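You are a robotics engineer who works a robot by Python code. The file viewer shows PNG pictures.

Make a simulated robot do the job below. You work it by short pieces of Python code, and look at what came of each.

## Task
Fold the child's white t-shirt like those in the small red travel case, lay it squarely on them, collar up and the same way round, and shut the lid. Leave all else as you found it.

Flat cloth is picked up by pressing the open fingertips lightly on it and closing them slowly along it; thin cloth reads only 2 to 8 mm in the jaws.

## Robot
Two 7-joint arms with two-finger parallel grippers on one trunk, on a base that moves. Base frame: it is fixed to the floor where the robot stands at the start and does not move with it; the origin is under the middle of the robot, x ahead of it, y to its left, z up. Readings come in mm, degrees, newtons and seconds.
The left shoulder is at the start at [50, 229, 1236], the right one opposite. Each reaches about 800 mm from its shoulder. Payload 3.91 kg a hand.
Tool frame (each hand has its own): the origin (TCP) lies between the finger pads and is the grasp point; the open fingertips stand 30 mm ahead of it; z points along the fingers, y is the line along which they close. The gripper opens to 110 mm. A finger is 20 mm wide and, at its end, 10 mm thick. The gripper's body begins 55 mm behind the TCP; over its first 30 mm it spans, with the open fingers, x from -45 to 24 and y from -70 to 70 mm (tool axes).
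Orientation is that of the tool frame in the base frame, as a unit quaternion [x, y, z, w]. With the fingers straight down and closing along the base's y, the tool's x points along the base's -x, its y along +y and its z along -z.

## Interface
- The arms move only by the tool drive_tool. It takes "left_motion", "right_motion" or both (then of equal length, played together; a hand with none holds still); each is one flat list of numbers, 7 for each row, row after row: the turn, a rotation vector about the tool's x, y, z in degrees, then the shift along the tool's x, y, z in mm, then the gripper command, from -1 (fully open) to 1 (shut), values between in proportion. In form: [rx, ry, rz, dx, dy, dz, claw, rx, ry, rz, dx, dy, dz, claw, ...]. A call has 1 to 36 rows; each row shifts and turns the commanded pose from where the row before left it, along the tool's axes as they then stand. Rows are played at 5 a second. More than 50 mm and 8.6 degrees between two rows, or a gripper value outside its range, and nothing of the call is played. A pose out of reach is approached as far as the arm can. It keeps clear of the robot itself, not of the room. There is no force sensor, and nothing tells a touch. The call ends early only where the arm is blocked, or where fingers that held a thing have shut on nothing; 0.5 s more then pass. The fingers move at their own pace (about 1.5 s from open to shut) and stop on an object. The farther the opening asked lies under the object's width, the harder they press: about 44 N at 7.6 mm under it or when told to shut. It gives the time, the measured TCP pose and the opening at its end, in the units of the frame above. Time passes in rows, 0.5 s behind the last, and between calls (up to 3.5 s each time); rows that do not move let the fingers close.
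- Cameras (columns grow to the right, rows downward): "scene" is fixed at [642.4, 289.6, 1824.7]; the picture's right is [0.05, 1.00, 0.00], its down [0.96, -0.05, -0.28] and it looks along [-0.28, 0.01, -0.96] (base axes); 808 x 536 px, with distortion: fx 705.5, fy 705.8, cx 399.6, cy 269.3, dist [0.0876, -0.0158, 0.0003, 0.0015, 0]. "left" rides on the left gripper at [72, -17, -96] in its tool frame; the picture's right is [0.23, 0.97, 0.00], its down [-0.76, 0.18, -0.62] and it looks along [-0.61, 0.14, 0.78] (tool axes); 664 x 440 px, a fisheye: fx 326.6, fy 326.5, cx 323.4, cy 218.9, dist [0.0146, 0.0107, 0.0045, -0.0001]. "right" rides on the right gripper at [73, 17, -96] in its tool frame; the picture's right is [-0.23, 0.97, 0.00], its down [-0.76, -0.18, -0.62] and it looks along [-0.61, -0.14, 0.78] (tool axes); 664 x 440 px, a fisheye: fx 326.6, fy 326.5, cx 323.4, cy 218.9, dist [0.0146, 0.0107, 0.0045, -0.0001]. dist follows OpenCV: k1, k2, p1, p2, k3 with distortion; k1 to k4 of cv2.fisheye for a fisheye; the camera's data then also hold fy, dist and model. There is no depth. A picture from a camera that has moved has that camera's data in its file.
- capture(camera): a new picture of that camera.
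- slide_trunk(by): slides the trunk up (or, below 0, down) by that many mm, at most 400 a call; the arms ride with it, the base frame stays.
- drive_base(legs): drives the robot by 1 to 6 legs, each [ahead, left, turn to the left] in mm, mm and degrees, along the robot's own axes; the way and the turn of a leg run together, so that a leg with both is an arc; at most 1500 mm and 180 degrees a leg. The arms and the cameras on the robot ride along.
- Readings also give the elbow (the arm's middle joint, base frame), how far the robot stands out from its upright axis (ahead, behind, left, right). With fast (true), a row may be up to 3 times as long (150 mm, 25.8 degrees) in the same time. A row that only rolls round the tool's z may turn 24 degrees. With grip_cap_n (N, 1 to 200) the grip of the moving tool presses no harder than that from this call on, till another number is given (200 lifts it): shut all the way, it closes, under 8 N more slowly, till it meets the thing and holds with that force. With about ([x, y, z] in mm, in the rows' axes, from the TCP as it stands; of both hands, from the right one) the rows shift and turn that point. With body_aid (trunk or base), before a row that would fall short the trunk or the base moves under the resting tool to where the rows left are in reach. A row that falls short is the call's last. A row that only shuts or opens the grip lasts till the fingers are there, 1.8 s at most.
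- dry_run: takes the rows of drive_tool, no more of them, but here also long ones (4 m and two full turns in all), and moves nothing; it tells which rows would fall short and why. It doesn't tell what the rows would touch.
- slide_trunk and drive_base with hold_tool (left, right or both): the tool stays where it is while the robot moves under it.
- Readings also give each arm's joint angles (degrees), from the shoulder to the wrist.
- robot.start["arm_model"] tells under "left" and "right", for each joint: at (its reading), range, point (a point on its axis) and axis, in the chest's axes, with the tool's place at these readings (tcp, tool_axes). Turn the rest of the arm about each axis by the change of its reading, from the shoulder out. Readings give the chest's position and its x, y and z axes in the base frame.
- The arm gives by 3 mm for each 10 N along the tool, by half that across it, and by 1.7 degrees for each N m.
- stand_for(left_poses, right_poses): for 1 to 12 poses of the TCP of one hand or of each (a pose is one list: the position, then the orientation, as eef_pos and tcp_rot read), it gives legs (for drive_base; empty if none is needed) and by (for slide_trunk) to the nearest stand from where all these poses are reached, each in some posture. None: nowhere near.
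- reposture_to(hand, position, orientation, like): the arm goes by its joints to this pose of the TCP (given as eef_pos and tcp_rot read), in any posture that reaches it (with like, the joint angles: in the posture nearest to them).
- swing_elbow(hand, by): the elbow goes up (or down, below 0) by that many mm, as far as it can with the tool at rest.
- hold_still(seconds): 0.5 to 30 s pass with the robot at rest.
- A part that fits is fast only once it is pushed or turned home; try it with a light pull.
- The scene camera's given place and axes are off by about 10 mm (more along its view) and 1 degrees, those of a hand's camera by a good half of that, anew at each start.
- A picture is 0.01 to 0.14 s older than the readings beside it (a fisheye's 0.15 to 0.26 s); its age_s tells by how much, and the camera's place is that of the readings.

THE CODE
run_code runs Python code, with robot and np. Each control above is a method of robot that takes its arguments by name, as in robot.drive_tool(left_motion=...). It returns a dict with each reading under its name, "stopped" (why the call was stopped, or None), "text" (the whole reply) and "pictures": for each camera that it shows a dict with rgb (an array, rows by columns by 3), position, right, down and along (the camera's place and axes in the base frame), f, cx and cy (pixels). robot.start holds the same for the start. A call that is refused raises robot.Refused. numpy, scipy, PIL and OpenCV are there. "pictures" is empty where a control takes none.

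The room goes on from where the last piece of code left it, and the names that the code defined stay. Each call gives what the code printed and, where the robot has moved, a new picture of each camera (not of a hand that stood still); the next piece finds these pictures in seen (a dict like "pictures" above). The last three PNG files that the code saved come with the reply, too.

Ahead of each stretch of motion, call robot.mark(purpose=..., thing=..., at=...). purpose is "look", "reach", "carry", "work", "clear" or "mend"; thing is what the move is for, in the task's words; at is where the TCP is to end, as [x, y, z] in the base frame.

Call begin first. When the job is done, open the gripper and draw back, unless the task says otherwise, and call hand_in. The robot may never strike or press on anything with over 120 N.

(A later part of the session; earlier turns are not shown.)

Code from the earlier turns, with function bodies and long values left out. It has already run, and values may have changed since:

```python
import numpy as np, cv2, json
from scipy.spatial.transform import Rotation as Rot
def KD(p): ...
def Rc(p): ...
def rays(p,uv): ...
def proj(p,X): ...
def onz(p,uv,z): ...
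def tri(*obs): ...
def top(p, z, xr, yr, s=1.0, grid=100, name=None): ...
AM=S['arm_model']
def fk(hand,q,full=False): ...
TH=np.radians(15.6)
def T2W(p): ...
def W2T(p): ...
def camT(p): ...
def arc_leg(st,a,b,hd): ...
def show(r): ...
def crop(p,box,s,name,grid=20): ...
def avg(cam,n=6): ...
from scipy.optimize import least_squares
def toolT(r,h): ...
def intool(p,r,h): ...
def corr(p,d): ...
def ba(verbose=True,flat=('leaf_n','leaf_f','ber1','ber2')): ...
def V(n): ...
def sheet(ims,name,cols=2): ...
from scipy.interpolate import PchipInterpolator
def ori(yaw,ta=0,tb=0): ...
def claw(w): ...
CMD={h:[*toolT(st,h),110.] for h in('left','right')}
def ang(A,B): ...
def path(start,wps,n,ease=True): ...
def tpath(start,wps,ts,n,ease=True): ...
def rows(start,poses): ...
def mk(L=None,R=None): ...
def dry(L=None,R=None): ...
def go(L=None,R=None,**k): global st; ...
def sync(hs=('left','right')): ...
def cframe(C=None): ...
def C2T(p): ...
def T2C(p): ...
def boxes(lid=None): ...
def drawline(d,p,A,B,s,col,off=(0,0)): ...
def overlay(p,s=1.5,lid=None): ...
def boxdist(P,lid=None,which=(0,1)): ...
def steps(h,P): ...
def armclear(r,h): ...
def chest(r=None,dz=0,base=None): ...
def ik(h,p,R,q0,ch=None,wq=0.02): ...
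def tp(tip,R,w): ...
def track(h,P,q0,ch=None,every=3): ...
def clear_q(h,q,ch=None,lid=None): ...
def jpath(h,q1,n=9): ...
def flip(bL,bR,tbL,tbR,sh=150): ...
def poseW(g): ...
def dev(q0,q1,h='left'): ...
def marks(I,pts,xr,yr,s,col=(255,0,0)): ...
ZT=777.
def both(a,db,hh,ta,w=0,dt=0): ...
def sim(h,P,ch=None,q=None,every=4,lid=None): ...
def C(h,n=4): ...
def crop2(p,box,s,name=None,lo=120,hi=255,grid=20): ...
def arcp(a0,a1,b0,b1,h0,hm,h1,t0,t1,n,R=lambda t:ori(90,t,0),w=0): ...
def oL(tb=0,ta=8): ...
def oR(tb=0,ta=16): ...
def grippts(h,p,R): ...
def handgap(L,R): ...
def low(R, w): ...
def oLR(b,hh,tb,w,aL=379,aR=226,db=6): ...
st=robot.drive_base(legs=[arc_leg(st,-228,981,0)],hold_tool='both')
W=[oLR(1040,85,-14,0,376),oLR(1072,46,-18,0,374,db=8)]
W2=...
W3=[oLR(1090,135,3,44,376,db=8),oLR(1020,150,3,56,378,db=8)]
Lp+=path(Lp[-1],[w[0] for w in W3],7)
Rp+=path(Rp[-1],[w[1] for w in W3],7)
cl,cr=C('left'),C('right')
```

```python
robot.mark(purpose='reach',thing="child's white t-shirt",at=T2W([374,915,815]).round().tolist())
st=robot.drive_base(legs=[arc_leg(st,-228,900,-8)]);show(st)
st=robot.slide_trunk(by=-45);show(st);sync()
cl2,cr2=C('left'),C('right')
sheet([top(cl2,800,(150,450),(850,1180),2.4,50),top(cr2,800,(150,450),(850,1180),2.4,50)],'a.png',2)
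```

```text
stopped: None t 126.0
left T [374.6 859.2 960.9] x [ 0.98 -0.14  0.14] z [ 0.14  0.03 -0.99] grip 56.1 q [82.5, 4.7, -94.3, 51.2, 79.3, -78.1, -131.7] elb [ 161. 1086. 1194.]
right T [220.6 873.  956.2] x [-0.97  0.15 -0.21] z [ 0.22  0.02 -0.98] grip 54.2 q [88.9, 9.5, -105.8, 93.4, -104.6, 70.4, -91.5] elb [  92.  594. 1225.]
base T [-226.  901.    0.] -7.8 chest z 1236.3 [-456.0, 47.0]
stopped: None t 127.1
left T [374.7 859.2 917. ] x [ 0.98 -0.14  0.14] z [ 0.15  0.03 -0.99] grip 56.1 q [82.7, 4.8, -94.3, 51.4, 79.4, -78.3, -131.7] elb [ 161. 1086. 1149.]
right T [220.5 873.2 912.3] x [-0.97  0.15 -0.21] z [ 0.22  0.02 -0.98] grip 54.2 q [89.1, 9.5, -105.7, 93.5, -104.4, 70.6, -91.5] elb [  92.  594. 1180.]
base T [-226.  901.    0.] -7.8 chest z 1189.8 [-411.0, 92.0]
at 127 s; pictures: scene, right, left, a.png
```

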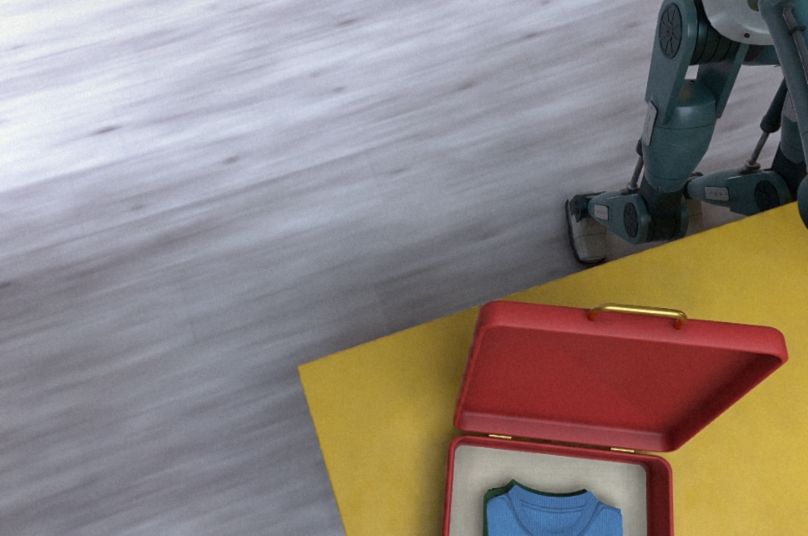

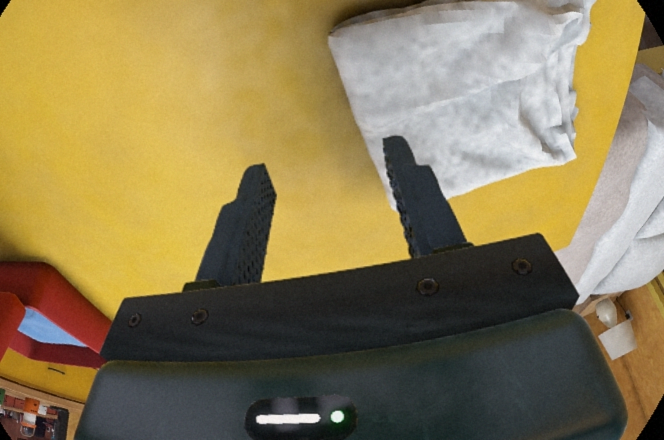

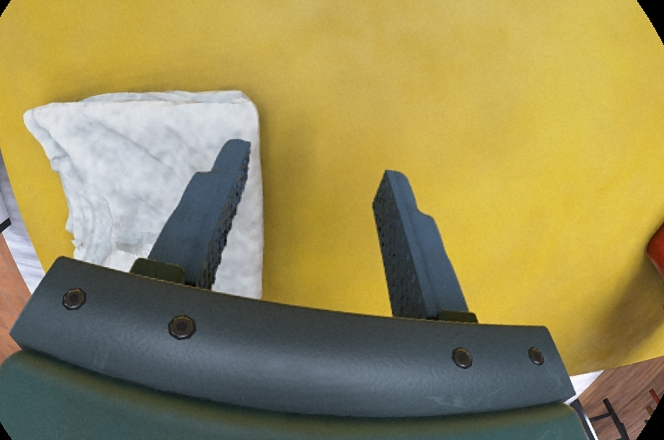

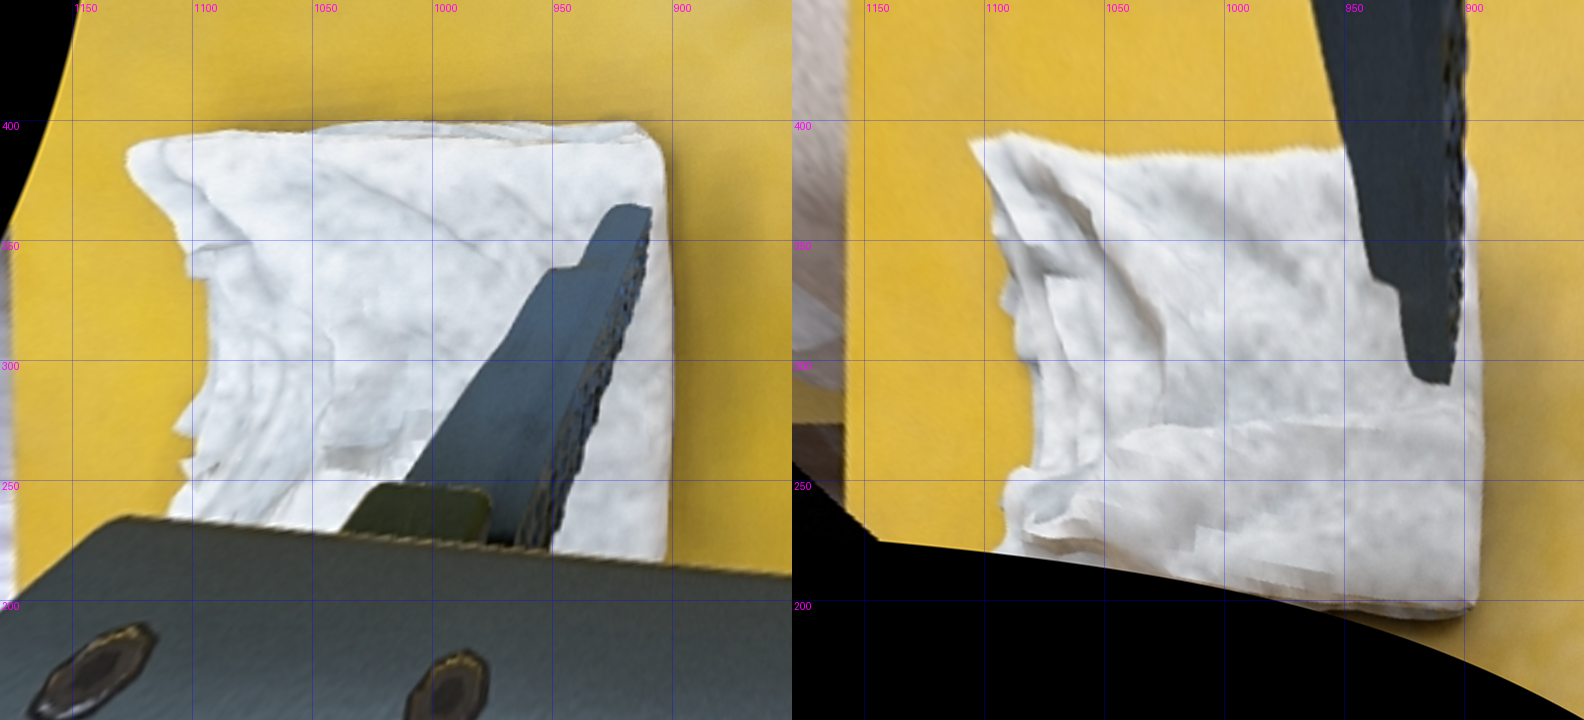

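```python
RL=oL(20,12);RR=oR(20,15);w0=60
zL=779.5-low(RL,w0)-1.5;zR=775.8-low(RR,w0)-1.5;print(zL,zR)
gL=[tp([370,910,zL+35],RL,w0),tp([370,918,zL],RL,w0)];gR=[tp([224,902,zR+35],RR,w0),tp([224,910,zR],RR,w0)]
Lp=path(CMD['left'],gL,10);Rp=path(CMD['right'],gR,10);print(steps('left',Lp),steps('right',Rp),handgap(Lp,Rp));dry(Lp,Rp)
sim('left',Lp,every=5);sim('right',Rp,every=5)
go(Lp,Rp)
```

```text
792.2664559760898 789.0448286277409
(np.float64(4.4), np.float64(17.2)) (np.float64(4.3), np.float64(15.8)) [57, 55, 53, 50, 47, 44, 44, 44, 44, 44]
every row is in reach
  l [365. 893. 873.] [  80.    3. -102.   52.   72.  -81. -122.] 0.0 [ 157. 1078. 1134.] [595.0, 392.0, 392.0]
  l [364. 908. 820.] [  75.   -0. -106.   44.   69.  -79. -121.] 0.0 [ 147. 1061. 1105.] [580.0, 393.0, 393.0]
left min clear 385.0 max err 0
  r [217. 887. 869.] [  82.   15. -107.   96. -113.   55.  -94.] 0.0 [  80.  568. 1140.] [128.0, 128.0, 365.0]
  r [216. 900. 816.] [  75.   13. -109.   90. -119.   46.  -96.] 0.0 [  74.  575. 1103.] [143.0, 143.0, 370.0]
right min clear 128.0 max err 0
left err [-0.8 -0.2  3.6] 0.5
right err [0.  0.2 1.7] 0.3
stopped: None t 129.5
left T [363.  907.7 823.4] x [ 0.98 -0.07  0.2 ] z [ 0.21  0.33 -0.92] grip 58.7 q [74.8, 0.5, -104.3, 45.4, 67.6, -79.1, -121.1] elb [ 148. 1065. 1104.]
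right T [216.3 900.3 818. ] x [-0.96  0.09 -0.25] z [ 0.26  0.33 -0.91] grip 60.1 q [74.7, 13.3, -108.3, 90.2, -119.1, 46.6, -95.8] elb [  74.  575. 1103.]
base T [-226.  901.    0.] -7.8 chest z 1190.3 [-411.0, 92.0]
at 130 s; pictures: scene, right, left
```

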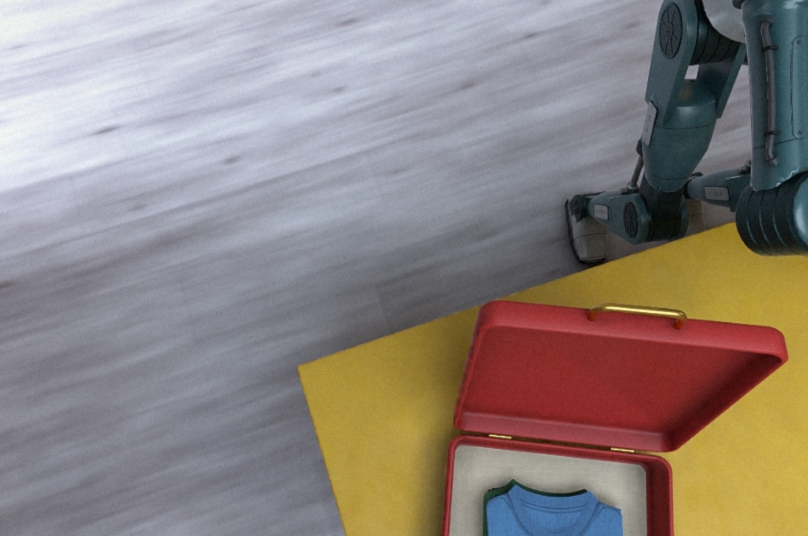

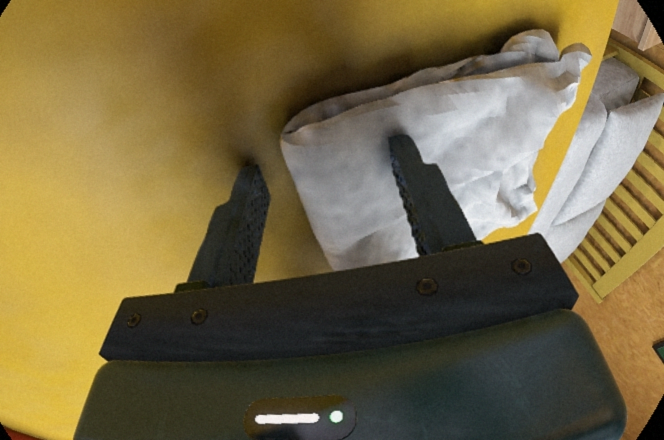

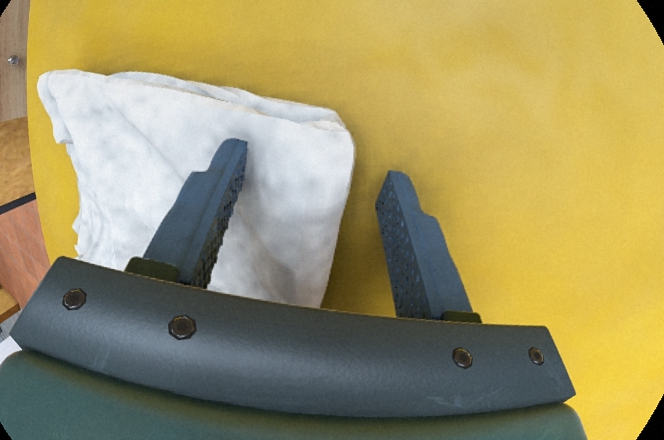

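```python
ws=[54,48,42,36,30,24,18,0,0]
def zz(t,R,w):return t-low(R,max(w,26))-2.3
Lp=[tp([370,918+min(i+1,8)*1.2,zz(781.6,RL,w)],RL,w) for i,w in enumerate(ws)]
Rp=[tp([224,910+min(i+1,8)*1.2,zz(776,RR,w)],RR,w) for i,w in enumerate(ws)]
Lp+=[Lp[-1]];Rp+=[Rp[-1]]
go(Lp,Rp)
cl,cr=C('left'),C('right')
sheet([crop2(cl,(150,60,450,300),2.6,None,40),crop2(cr,(200,60,500,300),2.6,None,20)],'a.png')
```

```text
left err [0.7 0.7 3. ] 0.5
right err [-0.4  1.1  0.9] 0.3
stopped: None t 131.6
left T [364.5 918.2 818.3] x [ 0.98 -0.07  0.2 ] z [ 0.21  0.34 -0.92] grip 7.0 q [74.6, 1.9, -104.7, 46.8, 66.7, -78.9, -120.5] elb [ 149. 1072. 1102.]
right T [215.8 910.8 810.8] x [-0.96  0.09 -0.25] z [ 0.26  0.33 -0.91] grip 6.7 q [73.6, 11.6, -108.5, 88.6, -120.0, 46.1, -95.3] elb [  75.  585. 1097.]
base T [-226.  901.    0.] -7.8 chest z 1189.8 [-411.0, 92.0]
at 133 s; pictures: scene, right, left, a.png
```

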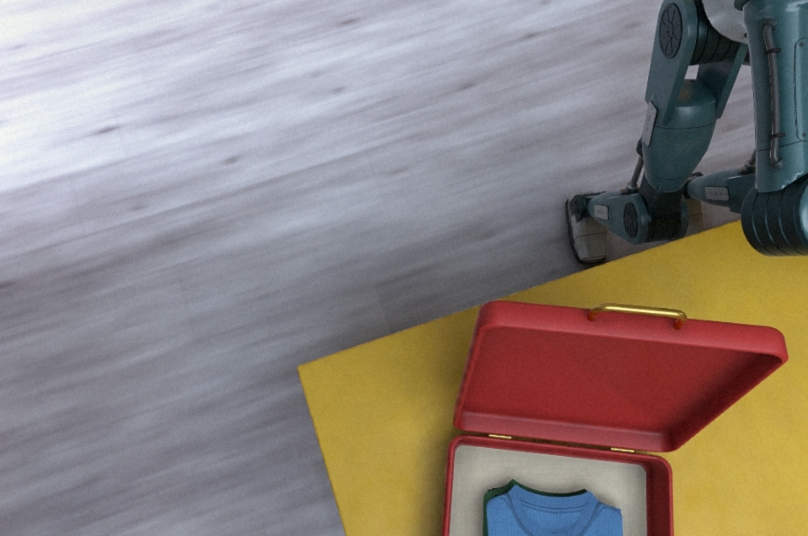

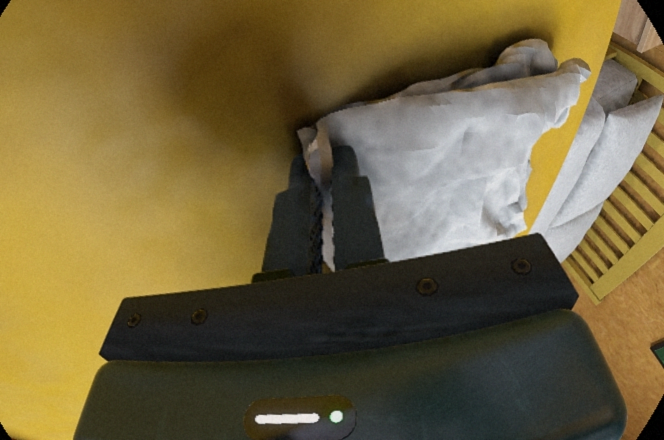

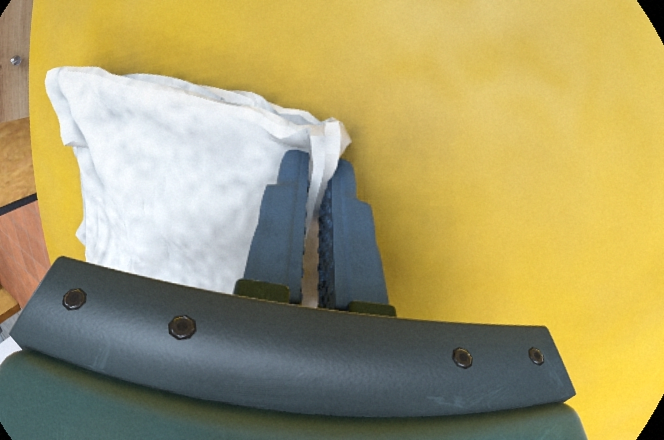

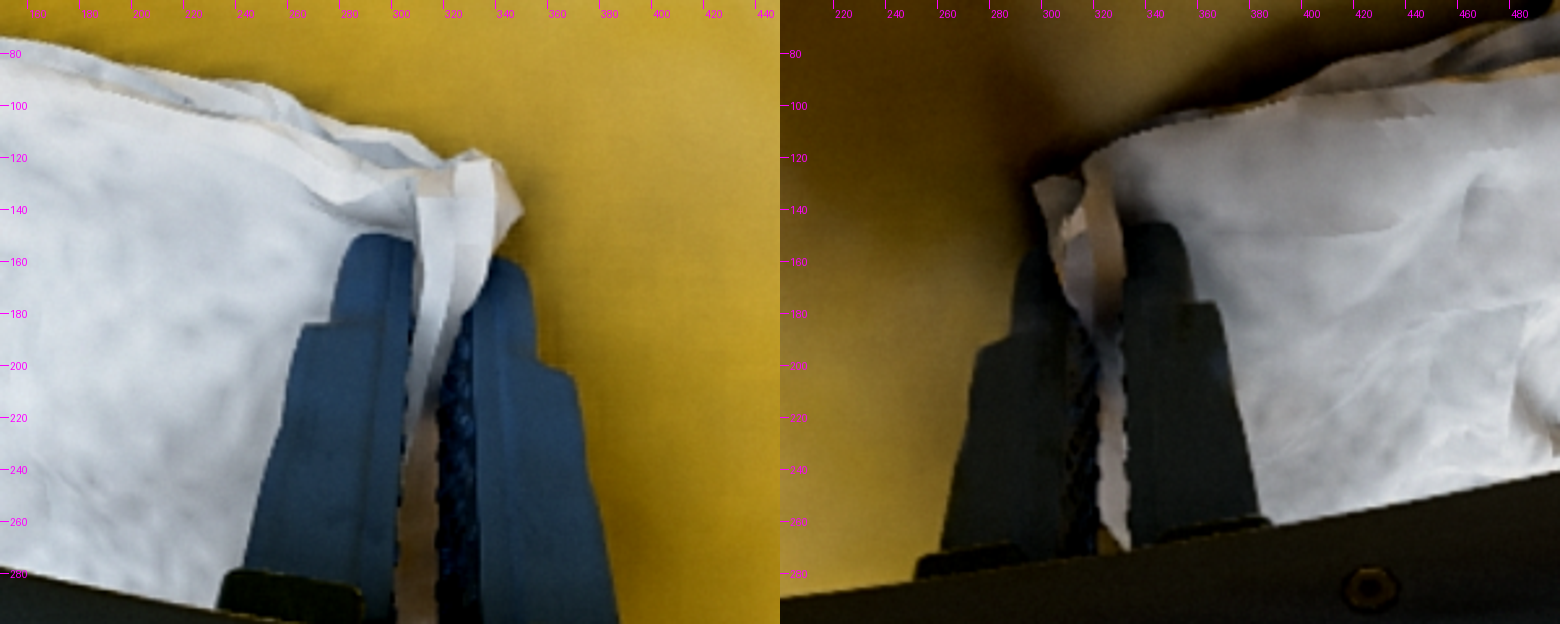

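```python
def pk(b,hh,tb,w=0,da=0):return tp([370+da,b+8,ZT+hh+5],oL(tb,12),w),tp([224+da,b,ZT+hh],oR(tb,15),w)
W=[pk(922,45,19),pk(945,115,14)]
Lp=path(CMD['left'],[w[0] for w in W],8);Rp=path(CMD['right'],[w[1] for w in W],8)
robot.mark(purpose='carry',thing="child's white t-shirt",at=T2W(C2T([245,-70,865])).round().tolist())
go(Lp,Rp)
```

```text
left err [-0.7 -0.4 -0.1] 0.3
right err [-0.6  1.1 -1.2] 0.1
stopped: None t 134.5
left T [363.  945.5 925.4] x [ 0.98 -0.05  0.2 ] z [ 0.2   0.24 -0.95] grip 6.7 q [85.6, 16.1, -99.3, 68.5, 72.7, -85.5, -118.2] elb [ 163. 1146. 1165.]
right T [215.6 939.1 918.9] x [-0.97  0.06 -0.25] z [ 0.26  0.23 -0.94] grip 6.6 q [85.7, 6.5, -102.3, 93.2, -108.9, 61.8, -93.5] elb [  95.  610. 1164.]
base T [-226.  901.    0.] -7.8 chest z 1191.2 [-411.0, 92.0]
at 135 s; pictures: scene, right, left
```

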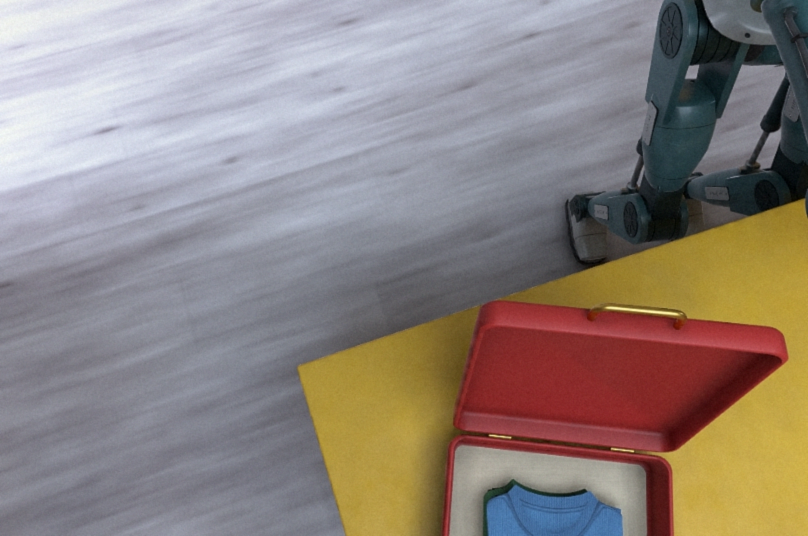

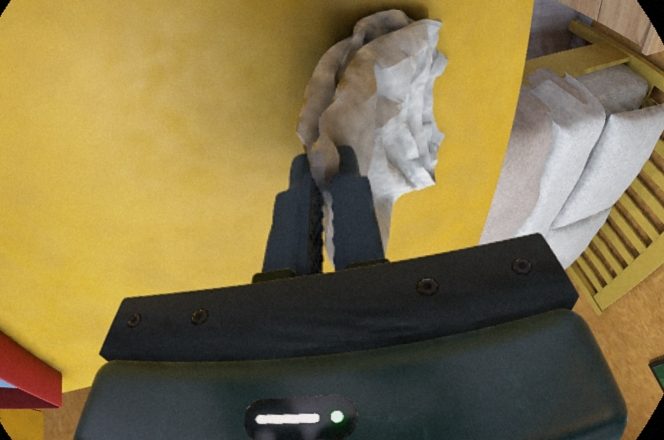

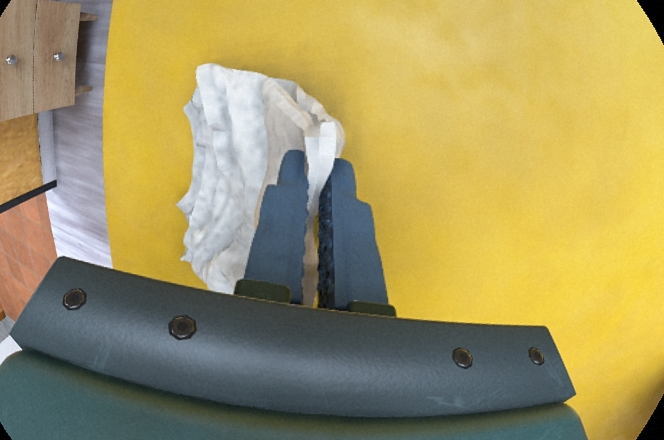

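```python
def pair(M,psi,tau,w=0,lean=(12,15),half=73,dz=(2,-2),df=(-4,4)):
    """M: point between the fingertips; psi: heading that the shirt's front faces; tau: fingers' lean toward psi"""
    Z=Rot.from_euler('z',psi+90,degrees=True).as_matrix();M=np.array(M,float)
    return tp(M+Z@[half,-df[0],dz[0]],Z@oL(-tau,lean[0]),w),tp(M+Z@[-half,-df[1],dz[1]],Z@oR(-tau,lean[1]),w)
a,b=pair([297,949,ZT+117.5],-90,-14);print(a[0]-CMD['left'][0],b[0]-CMD['right'][0],ang(a[1],CMD['left'][1]))
def ikb(h,g,ch,seeds):
    best=None
    for q0 in seeds:
        q,e,el=ik(h,g[0],g[1],np.array(q0,float),ch,wq=0.005)
        ok=(q[5]>0) if h=='right' else (q[5]<0)
        if ok and(best is None or e<best[1]-0.5):best=(q,e,el)
        if best and best[1]<0.5:break
    return best or (None,999,None)
SR=[[100,30,-120,70,-100,50,-160]];SL=[[80,20,-90,70,70,-60,-20]]
import time;t0=time.time();res=[]
for (ba_,bb_) in[(400,-250),(550,-250),(700,-245),(800,-200),(880,-130),(930,-30),(935,80),(900,200)]:
  for hd in range(120,215,15):
    ch=chest(base=(ba_,bb_,hd,1236));out=[]
    for c,z,tau in((45,1035,45),(245,835,45)):
        l,r=pair(C2T([c,0,z]),157,tau)
        out+=[ikb('left',l,ch,SL)[1],ikb('right',r,ch,SR)[1]]
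    res.append((max(out),ba_,bb_,hd,out))
res.sort(key=lambda r:r[0]);print(time.time()-t0)
for r in res[:20]:print(r)
```

```text
[ 0.   0.  -0.5] [0.  0.  0.5] 1.1281394715760663e-15
7.244545221328735
(0.0, 900, 200, 165, [0.0, 0.0, 0.0, 0.0])
(0.0, 900, 200, 180, [0.0, 0.0, 0.0, 0.0])
(1.8, 900, 200, 150, [0.0, 1.8, 0.0, 0.0])
(3.0, 900, 200, 195, [0.0, 0.0, 0.0, 3.0])
(13.2, 935, 80, 165, [0.0, 3.4, 0.0, 13.2])
(19.9, 930, -30, 165, [4.3, 17.4, 0.0, 19.9])
(20.2, 935, 80, 150, [0.0, 20.2, 0.0, 5.7])
(23.7, 935, 80, 180, [1.7, 0.0, 0.0, 23.7])
(30.8, 930, -30, 150, [0.0, 30.8, 0.0, 8.0])
(32.1, 880, -130, 150, [0.0, 32.1, 0.0, 14.4])
(40.7, 900, 200, 135, [0.0, 40.7, 0.0, 0.0])
(48.4, 935, 80, 135, [0.0, 48.4, 0.0, 0.0])
(49.6, 880, -130, 165, [49.6, 26.8, 0.0, 26.9])
(51.5, 900, 200, 210, [51.5, 0.0, 0.0, 13.5])
(54.3, 930, -30, 135, [0.0, 54.3, 0.0, 0.0])
(65.7, 930, -30, 180, [65.7, 19.2, 0.0, 32.2])
(68.2, 935, 80, 195, [68.2, 10.4, 0.0, 38.0])
(82.0, 800, -200, 165, [82.0, 37.4, 42.2, 43.2])
(103.6, 930, -30, 120, [0.0, 103.6, 0.0, 0.0])
(103.8, 900, 200, 120, [0.0, 103.8, 0.0, 29.8])
at 135 s; pictures: none, as the robot has not moved
```

```python
sheet([crop(V('R2'),(500,0,664,300),3,'t.jpg'),crop(V('L2'),(500,150,664,440),3,'t.jpg'),crop(V('R0'),(530,170,664,400),3,'t.jpg')],'a.png',3)
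for z in(400,500,600):
    print(z,'R2',onz(V('R2'),[(594,62),(660,70)],z).round().tolist(),'L2',onz(V('L2'),[(560,335),(620,341),(660,335)],z).round().tolist())
```

```text
400 R2 [[1070.0, 395.0, 400.0], [1409.0, 390.0, 400.0]] L2 [[1744.0, 256.0, 400.0], [2518.0, 242.0, 400.0], [3128.0, 339.0, 400.0]]
500 R2 [[967.0, 438.0, 500.0], [1262.0, 433.0, 500.0]] L2 [[1517.0, 379.0, 500.0], [2177.0, 367.0, 500.0], [2697.0, 449.0, 500.0]]
600 R2 [[864.0, 481.0, 600.0], [1114.0, 477.0, 600.0]] L2 [[1289.0, 502.0, 600.0], [1835.0, 492.0, 600.0], [2266.0, 560.0, 600.0]]
at 135 s; pictures: a.png
```

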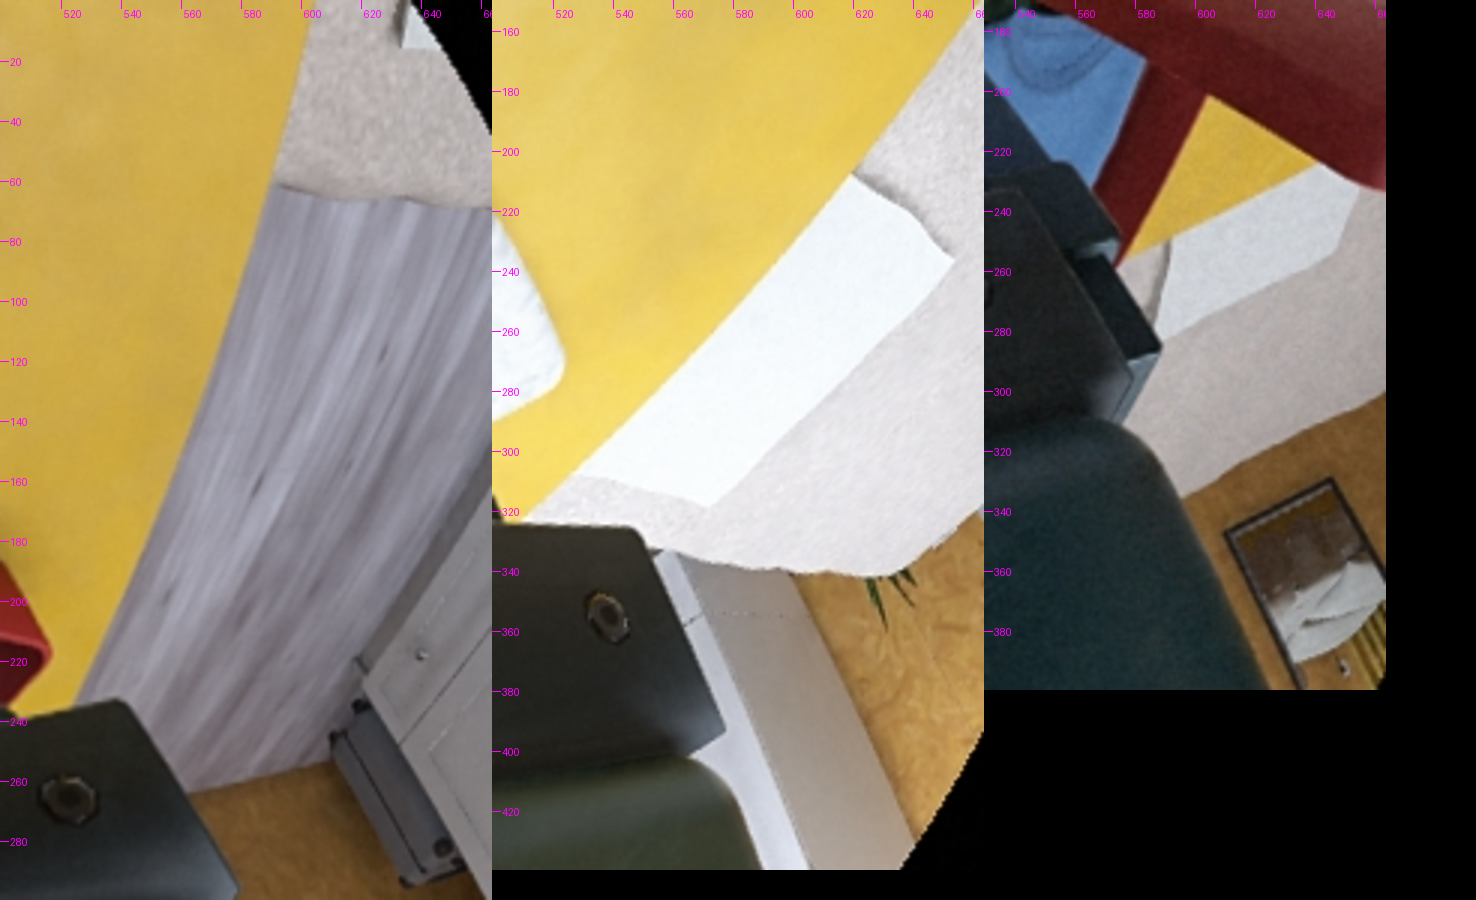

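```python
def ikm(h,g,ch,q0):
    c,A=ch;pl=A.T@(np.array(g[0])-c);Rl=A.T@g[1];rg=np.array(AM[h]['range'],float).copy();rg[3,0]=20
    def f(q):
        T,M=fk(h,q);m=np.minimum(q-rg[:,0],rg[:,1]-q)
        return np.r_[T-pl,np.degrees(Rot.from_matrix(Rl.T@M).as_rotvec())*3,0.05*np.maximum(30-m,0)]
    s=least_squares(f,np.array(q0,float));q=s.x;m=np.minimum(q-rg[:,0],rg[:,1]-q)
    e=np.linalg.norm(s.fun[:6]);ok=(q[5]>0) if h=='right' else (q[5]<0)
    return (float(m.min()) if e<1.5 and ok else -99),q.round(),(fk(h,q,True)[2][3]@A.T+c).round()
res=[];t0=time.time()
for (ba_,bb_) in[(900,-90),(930,-20),(945,60),(930,130)]:
  for hd in(155,165,175):
   for zt in(1130,1190,1260):
    ch=chest(base=(ba_,bb_,hd,zt));out=[]
    for c,z,taus in((45,1035,(45,60)),(245,835,(30,45))):
      o=[]
      for tau in taus:
        l,r=pair(C2T([c,0,z]),157,tau,lean=(8,10))
        o.append((round(min(ikm('left',l,ch,SL[0])[0],ikm('right',r,ch,SR[0])[0])),tau))
      out.append(max(o))
    res.append((min(o[0] for o in out),ba_,bb_,hd,zt,out))
res.sort(key=lambda r:-r[0]);print(time.time()-t0)
for r in res[:25]:print(r)
```

```text
9.820698976516724
(16, 930, 130, 155, 1260, [(16, 60), (16, 30)])
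(16, 930, 130, 165, 1190, [(16, 60), (21, 30)])
(16, 930, 130, 175, 1190, [(16, 60), (22, 30)])
(13, 945, 60, 155, 1260, [(14, 60), (13, 30)])
(13, 930, 130, 165, 1260, [(13, 60), (19, 30)])
(12, 945, 60, 165, 1190, [(12, 60), (15, 30)])
(11, 945, 60, 165, 1260, [(11, 60), (17, 30)])
(11, 945, 60, 175, 1190, [(11, 60), (16, 30)])
(11, 930, 130, 155, 1190, [(11, 60), (16, 30)])
(10, 930, 130, 165, 1130, [(10, 60), (19, 30)])
(10, 930, 130, 175, 1130, [(10, 60), (22, 30)])
(9, 930, -20, 155, 1260, [(12, 60), (9, 30)])
(9, 930, -20, 165, 1190, [(9, 60), (9, 30)])
(9, 945, 60, 155, 1190, [(9, 60), (12, 30)])
(9, 930, 130, 175, 1260, [(9, 60), (14, 30)])
(6, 900, -90, 155, 1260, [(7, 60), (6, 30)])
(6, 930, -20, 155, 1190, [(6, 60), (6, 30)])
(6, 930, -20, 165, 1260, [(6, 60), (12, 30)])
(6, 945, 60, 165, 1130, [(6, 60), (12, 30)])
(6, 945, 60, 175, 1260, [(6, 60), (13, 30)])
(5, 945, 60, 175, 1130, [(5, 60), (12, 30)])
(5, 930, 130, 155, 1130, [(5, 60), (15, 45)])
(2, 930, -20, 165, 1130, [(2, 60), (6, 45)])
(1, 900, -90, 165, 1190, [(1, 60), (3, 30)])
(0, 945, 60, 155, 1130, [(0, 60), (15, 45)])
at 135 s; pictures: none, as the robot has not moved
```

```python
def pairpath(K,n,ease=True):
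    """K: list of (a,b,z,psi,tau,leanL,leanR); smooth in these numbers, so that the hands keep their distance"""
    K=np.array(K,float);d=np.maximum(np.linalg.norm(np.diff(K[:,:3],axis=0),axis=1),4*np.linalg.norm(np.diff(K[:,3:5],axis=0),axis=1))
    s=np.r_[0,np.cumsum(d)]/d.sum();u=np.arange(1,n+1)/n
    if ease:u=u-0.7*np.sin(2*np.pi*u)/(2*np.pi)
    X=PchipInterpolator(s,K)(np.clip(u,0,1));P=[pair(x[:3],x[3],x[4],lean=x[5:7]) for x in X]
    return [p[0] for p in P],[p[1] for p in P],X[-1]
KP=[297,949,ZT+117.5,-90,-14,12,15]
Lp,Rp,KP2=pairpath([KP,[295,975,990,-88,-4,12,15],[270,950,1050,-76,10,11,14],[235,860,1070,-58,28,10,12]],20)
print(steps('left',Lp),steps('right',Rp),min(handgap(Lp,Rp)));dry(Lp,Rp)
sim('left',Lp);sim('right',Rp);
```

```text
(np.float64(6.7), np.float64(23.9)) (np.float64(6.7), np.float64(25.6)) 45
every row is in reach
  l [364. 960. 952.] [  88.   20.  -98.   73.   74.  -86. -119.] 0.0 [ 162. 1169. 1178.] [682.0, 462.0, 462.0]
  l [ 362.  978. 1015.] [  92.   28.  -92.   79.   80.  -88. -119.] 0.0 [ 153. 1209. 1203.] [706.0, 503.0, 503.0]
  l [ 329.  973. 1084.] [  95.   37.  -84.   92.   86.  -86. -100.] 0.0 [ 134. 1256. 1217.] [717.0, 541.0, 514.0]
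  l [ 297.  934. 1097.] [ 94.  38. -81. 104.  81. -79. -77.] 0.0 [ 131. 1263. 1213.] [717.0, 521.0, 469.0]
  l [ 283.  911. 1098.] [ 94.  37. -81. 108.  76. -78. -65.] 0.0 [ 135. 1255. 1211.] [717.0, 500.0, 443.0]
left min clear 443.0 max err 0
  r [216. 952. 947.] [  89.    4. -100.   92. -106.   66.  -94.] 0.0 [  99.  625. 1181.] [165.0, 165.0, 429.0]
  r [ 215.  966. 1011.] [ 96.  -2. -96.  88. -98.  77. -98.] 0.0 [ 100.  657. 1223.] [205.0, 205.0, 468.0]
  r [ 189.  925. 1080.] [ 107.   -1.  -94.   93.  -90.   91. -112.] 0.0 [  88.  653. 1280.] [234.0, 234.0, 446.0]
  r [ 170.  860. 1093.] [ 112.    7.  -96.  107.  -92.   96. -120.] 0.0 [  75.  610. 1304.] [227.0, 227.0, 380.0]
  r [ 163.  826. 1094.] [ 113.   12.  -98.  114.  -95.   96. -124.] 0.0 [  65.  584. 1310.] [223.0, 223.0, 347.0]
right min clear 153.0 max err 0
at 135 s; pictures: scene
```

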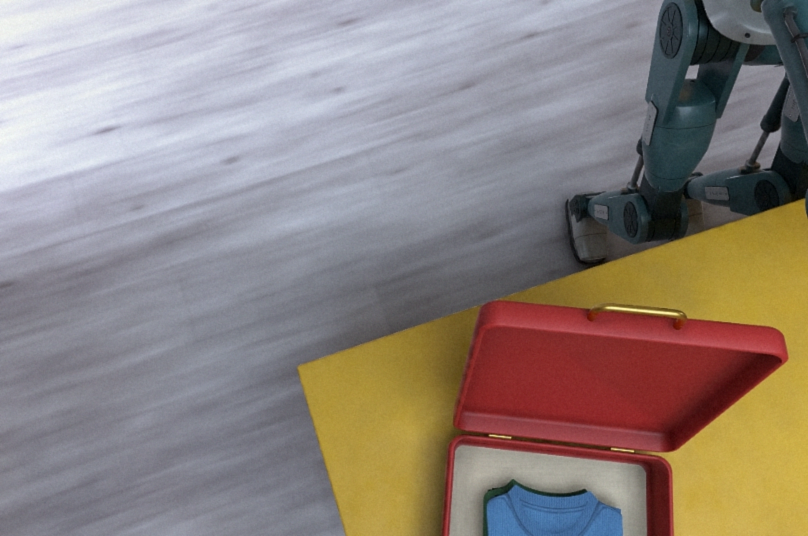

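```python
go(Lp,Rp);KP=list(KP2)
cl,cr=C('left'),C('right')
sheet([crop2(cl,(150,0,500,300),2.2,None,20),crop2(cr,(150,0,500,300),2.2,None,20)],'a.png')
```

```text
left err [-0.3 -0.5 -1.1] 0.1
right err [-0.1  0.6 -1.3] 0.5
stopped: None t 138.9
left T [ 282.7  910.6 1097. ] x [0.79 0.59 0.15] z [ 0.39 -0.3  -0.87] grip 6.4 q [94.9, 37.1, -82.9, 107.7, 77.1, -76.1, -65.3] elb [ 135. 1256. 1217.]
right T [ 162.6  826.9 1092.6] x [-0.78 -0.6  -0.18] z [ 0.41 -0.28 -0.87] grip 6.4 q [112.9, 12.1, -97.8, 113.9, -94.9, 96.1, -123.3] elb [  67.  585. 1309.]
base T [-226.  901.    0.] -7.8 chest z 1192.2 [-411.0, 92.0]
at 140 s; pictures: scene, right, left, a.png
```

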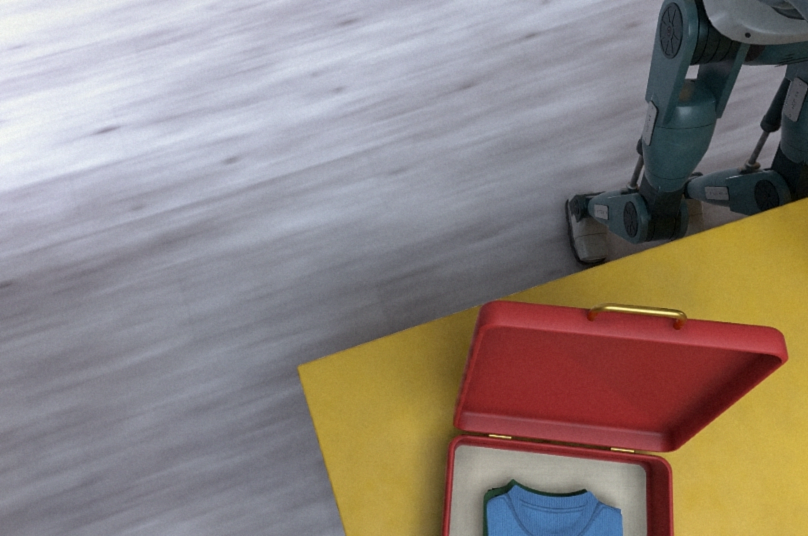

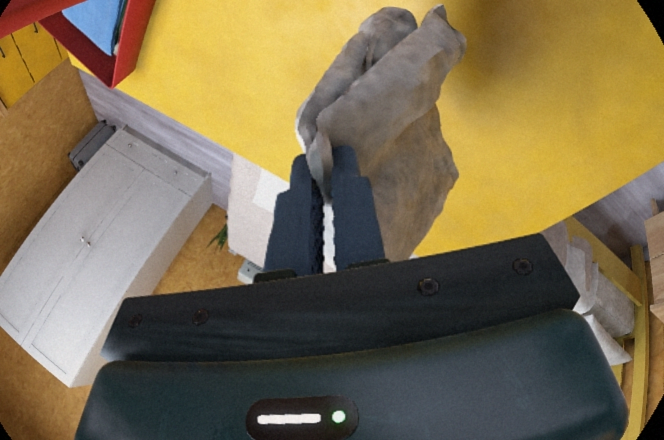

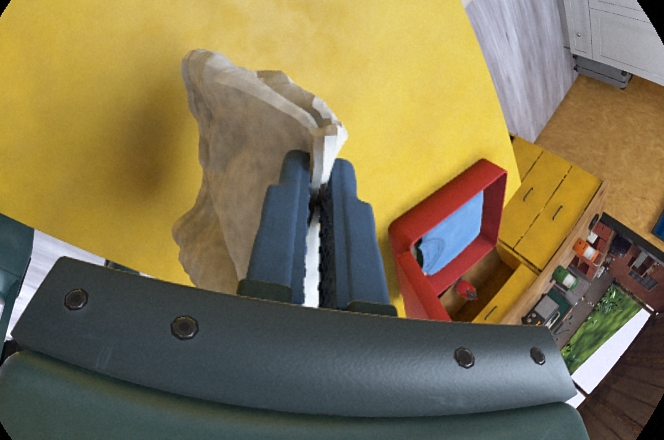

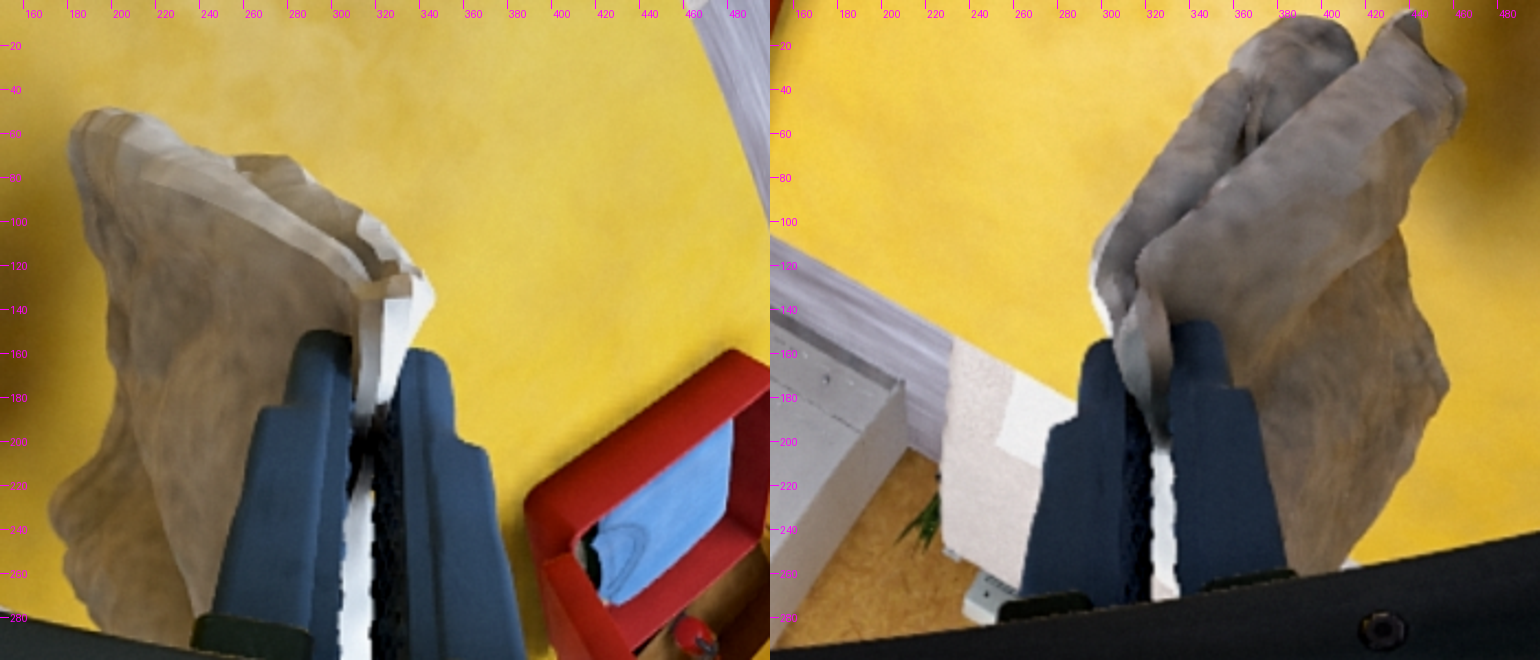

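```python
def baseT(r=None):
    x,y,h=(r or st)['robot x, y, heading'];p=W2T([x,y,0]);return np.array([p[0],p[1],h-np.degrees(TH)])
def leg_between(A,B):
    h=np.radians(A[2]);w=np.array(B[:2],float)-A[:2];c,s=np.cos(h),np.sin(h);d=np.array([c*w[0]+s*w[1],-s*w[0]+c*w[1]])
    th=np.radians((B[2]-A[2]+180)%360-180)
    V_=np.eye(2) if abs(th)<1e-6 else np.array([[np.sin(th),-(1-np.cos(th))],[1-np.cos(th),np.sin(th)]])/th
    l=np.linalg.solve(V_,d);return [round(float(l[0]),1),round(float(l[1]),1),round(float(np.degrees(th)),2)]
def along(A,leg,u):
    th=np.radians(leg[2])*u;l=np.array(leg[:2])*u
    V_=np.eye(2) if abs(th)<1e-6 else np.array([[np.sin(th),-(1-np.cos(th))],[1-np.cos(th),np.sin(th)]])/th
    d=V_@l;h=np.radians(A[2]);return np.array([A[0]+np.cos(h)*d[0]-np.sin(h)*d[1],A[1]+np.sin(h)*d[0]+np.cos(h)*d[1],A[2]+np.degrees(th)])
def bodypts():
    B=baseT();Z=Rot.from_euler('z',B[2],degrees=True).as_matrix();c,A=chest();P=[]
    for h in('left','right'):
        t,R=toolT(st,h);P+=list(grippts(h,t,R));P+=[t+30*R[:,2]-[0,0,z] for z in(70,140,210)]
        pts=fk(h,st[h+'_joint angles'],True)[2]@A.T+c;P+=list(np.linspace(pts[1],pts[3],5))+list(np.linspace(pts[3],pts[5],5))
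    return (np.array(P)-[B[0],B[1],0])@Z
def rectd(p,lo,hi):return np.linalg.norm(np.maximum(np.maximum(np.array(lo)-p,p-np.array(hi)),0),axis=-1)
def checkway(way):
    BP=bodypts();A=baseT();legs=[]
    for B in way:
        leg=leg_between(A,np.array(B,float));legs.append(leg);o=[]
        for u in np.linspace(0,1,15):
            X=along(A,leg,u);P=BP@Rot.from_euler('z',X[2],degrees=True).as_matrix().T+[X[0],X[1],0]
            o.append([boxdist(P).min(),rectd(X[:2],[0,0],[680,1200]),min(np.hypot(X[0]-a,X[1]-b) for a in(35,645) for b in(50,1150)),rectd(X[:2],[750,455],[2200,2400]),min(P[:,1].min()-55,X[1]-300)+1070,max(P[:,0].max(),X[0]+300)])
        o=np.array(o);print(leg,'lid,table,legs,bed,shelf',o[:,:5].min(0).round(),'max a',o[:,5].max().round());A=np.array(B,float)
    return legs
legs=checkway([(-520,830,-35),(-560,480,-90),(-480,-20,-75),(0,-470,0),(600,-470,0),(1120,-60,110)])
```

```text
[-250.1, -175.0, -27.2] lid,table,legs,bed,shelf [ 191.  226.  361.  976. 1430.] max a 329.0
[303.5, -204.9, -55.0] lid,table,legs,bed,shelf [ 165.  495.  641. 1245.  953.] max a 13.0
[507.6, 14.1, 15.0] lid,table,legs,bed,shelf [ 240.  480.  520. 1306.  485.] max a -13.0
[703.9, -69.7, 75.0] lid,table,legs,bed,shelf [ 352.  454.  515. 1191.  225.] max a 542.0
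[600.0, 0.0, 0.0] lid,table,legs,bed,shelf [352. 470. 520. 937. 271.] max a 1142.0
[743.1, -223.6, 110.0] lid,table,legs,bed,shelf [322. 444. 488. 515. 271.] max a 1420.0
at 140 s; pictures: none, as the robot has not moved
```

```python
st=robot.drive_base(legs=legs[:5]);show(st);sync()
```

```text
stopped: None t 153.4
left T [1095.9 -395.3 1097.3] x [0.71 0.69 0.15] z [ 0.43 -0.25 -0.87] grip 6.4 q [94.9, 37.1, -82.9, 107.7, 77.1, -76.1, -65.4] elb [ 902.  -73. 1217.]
right T [ 987.9 -494.9 1092.8] x [-0.69 -0.7  -0.19] z [ 0.46 -0.22 -0.86] grip 6.3 q [113.0, 12.2, -97.9, 114.2, -95.3, 96.0, -123.3] elb [ 926. -749. 1309.]
base T [ 593. -472.    0.] -0.5 chest z 1192.1 [-412.0, 91.0]
at 154 s; pictures: scene, right, left
```

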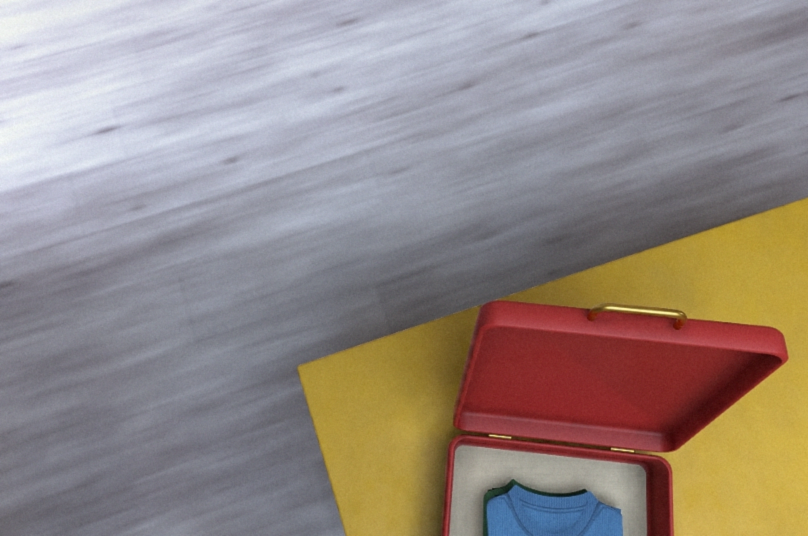

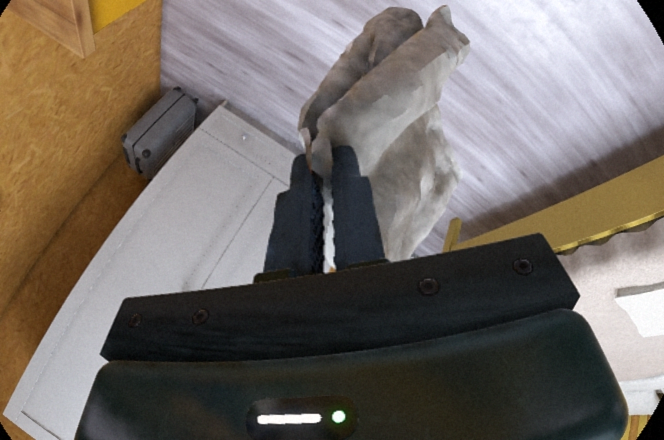

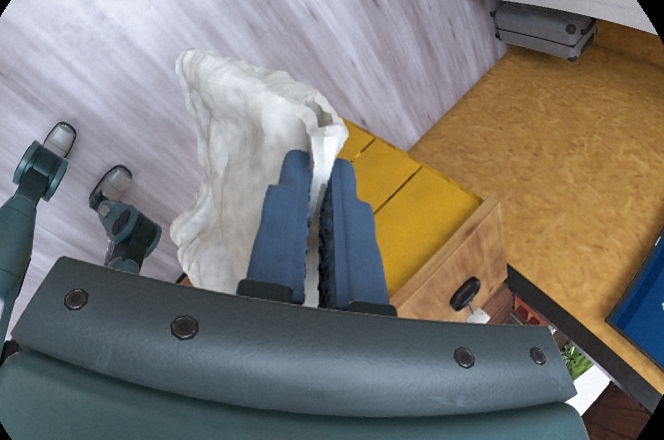

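```python
cl,cr=C('left',2),C('right',2)
sheet([top(cr,0,(400,2600),(-1500,900),0.33,200),top(cl,0,(400,2600),(-1500,900),0.33,200)],'a.png',2)
legs=checkway([(1080,-120,95),(1010,90,160),(945,105,166)])
```

```text
[662.9, -133.6, 95.5] lid,table,legs,bed,shelf [391. 418. 467. 575. 266.] max a 1395.0
[220.9, -76.3, 65.0] lid,table,legs,bed,shelf [  6. 330. 367. 365. 650.] max a 1386.0
[66.6, 4.7, 6.0] lid,table,legs,bed,shelf [  6. 265. 305. 350. 805.] max a 1310.0
at 155 s; pictures: a.png
```

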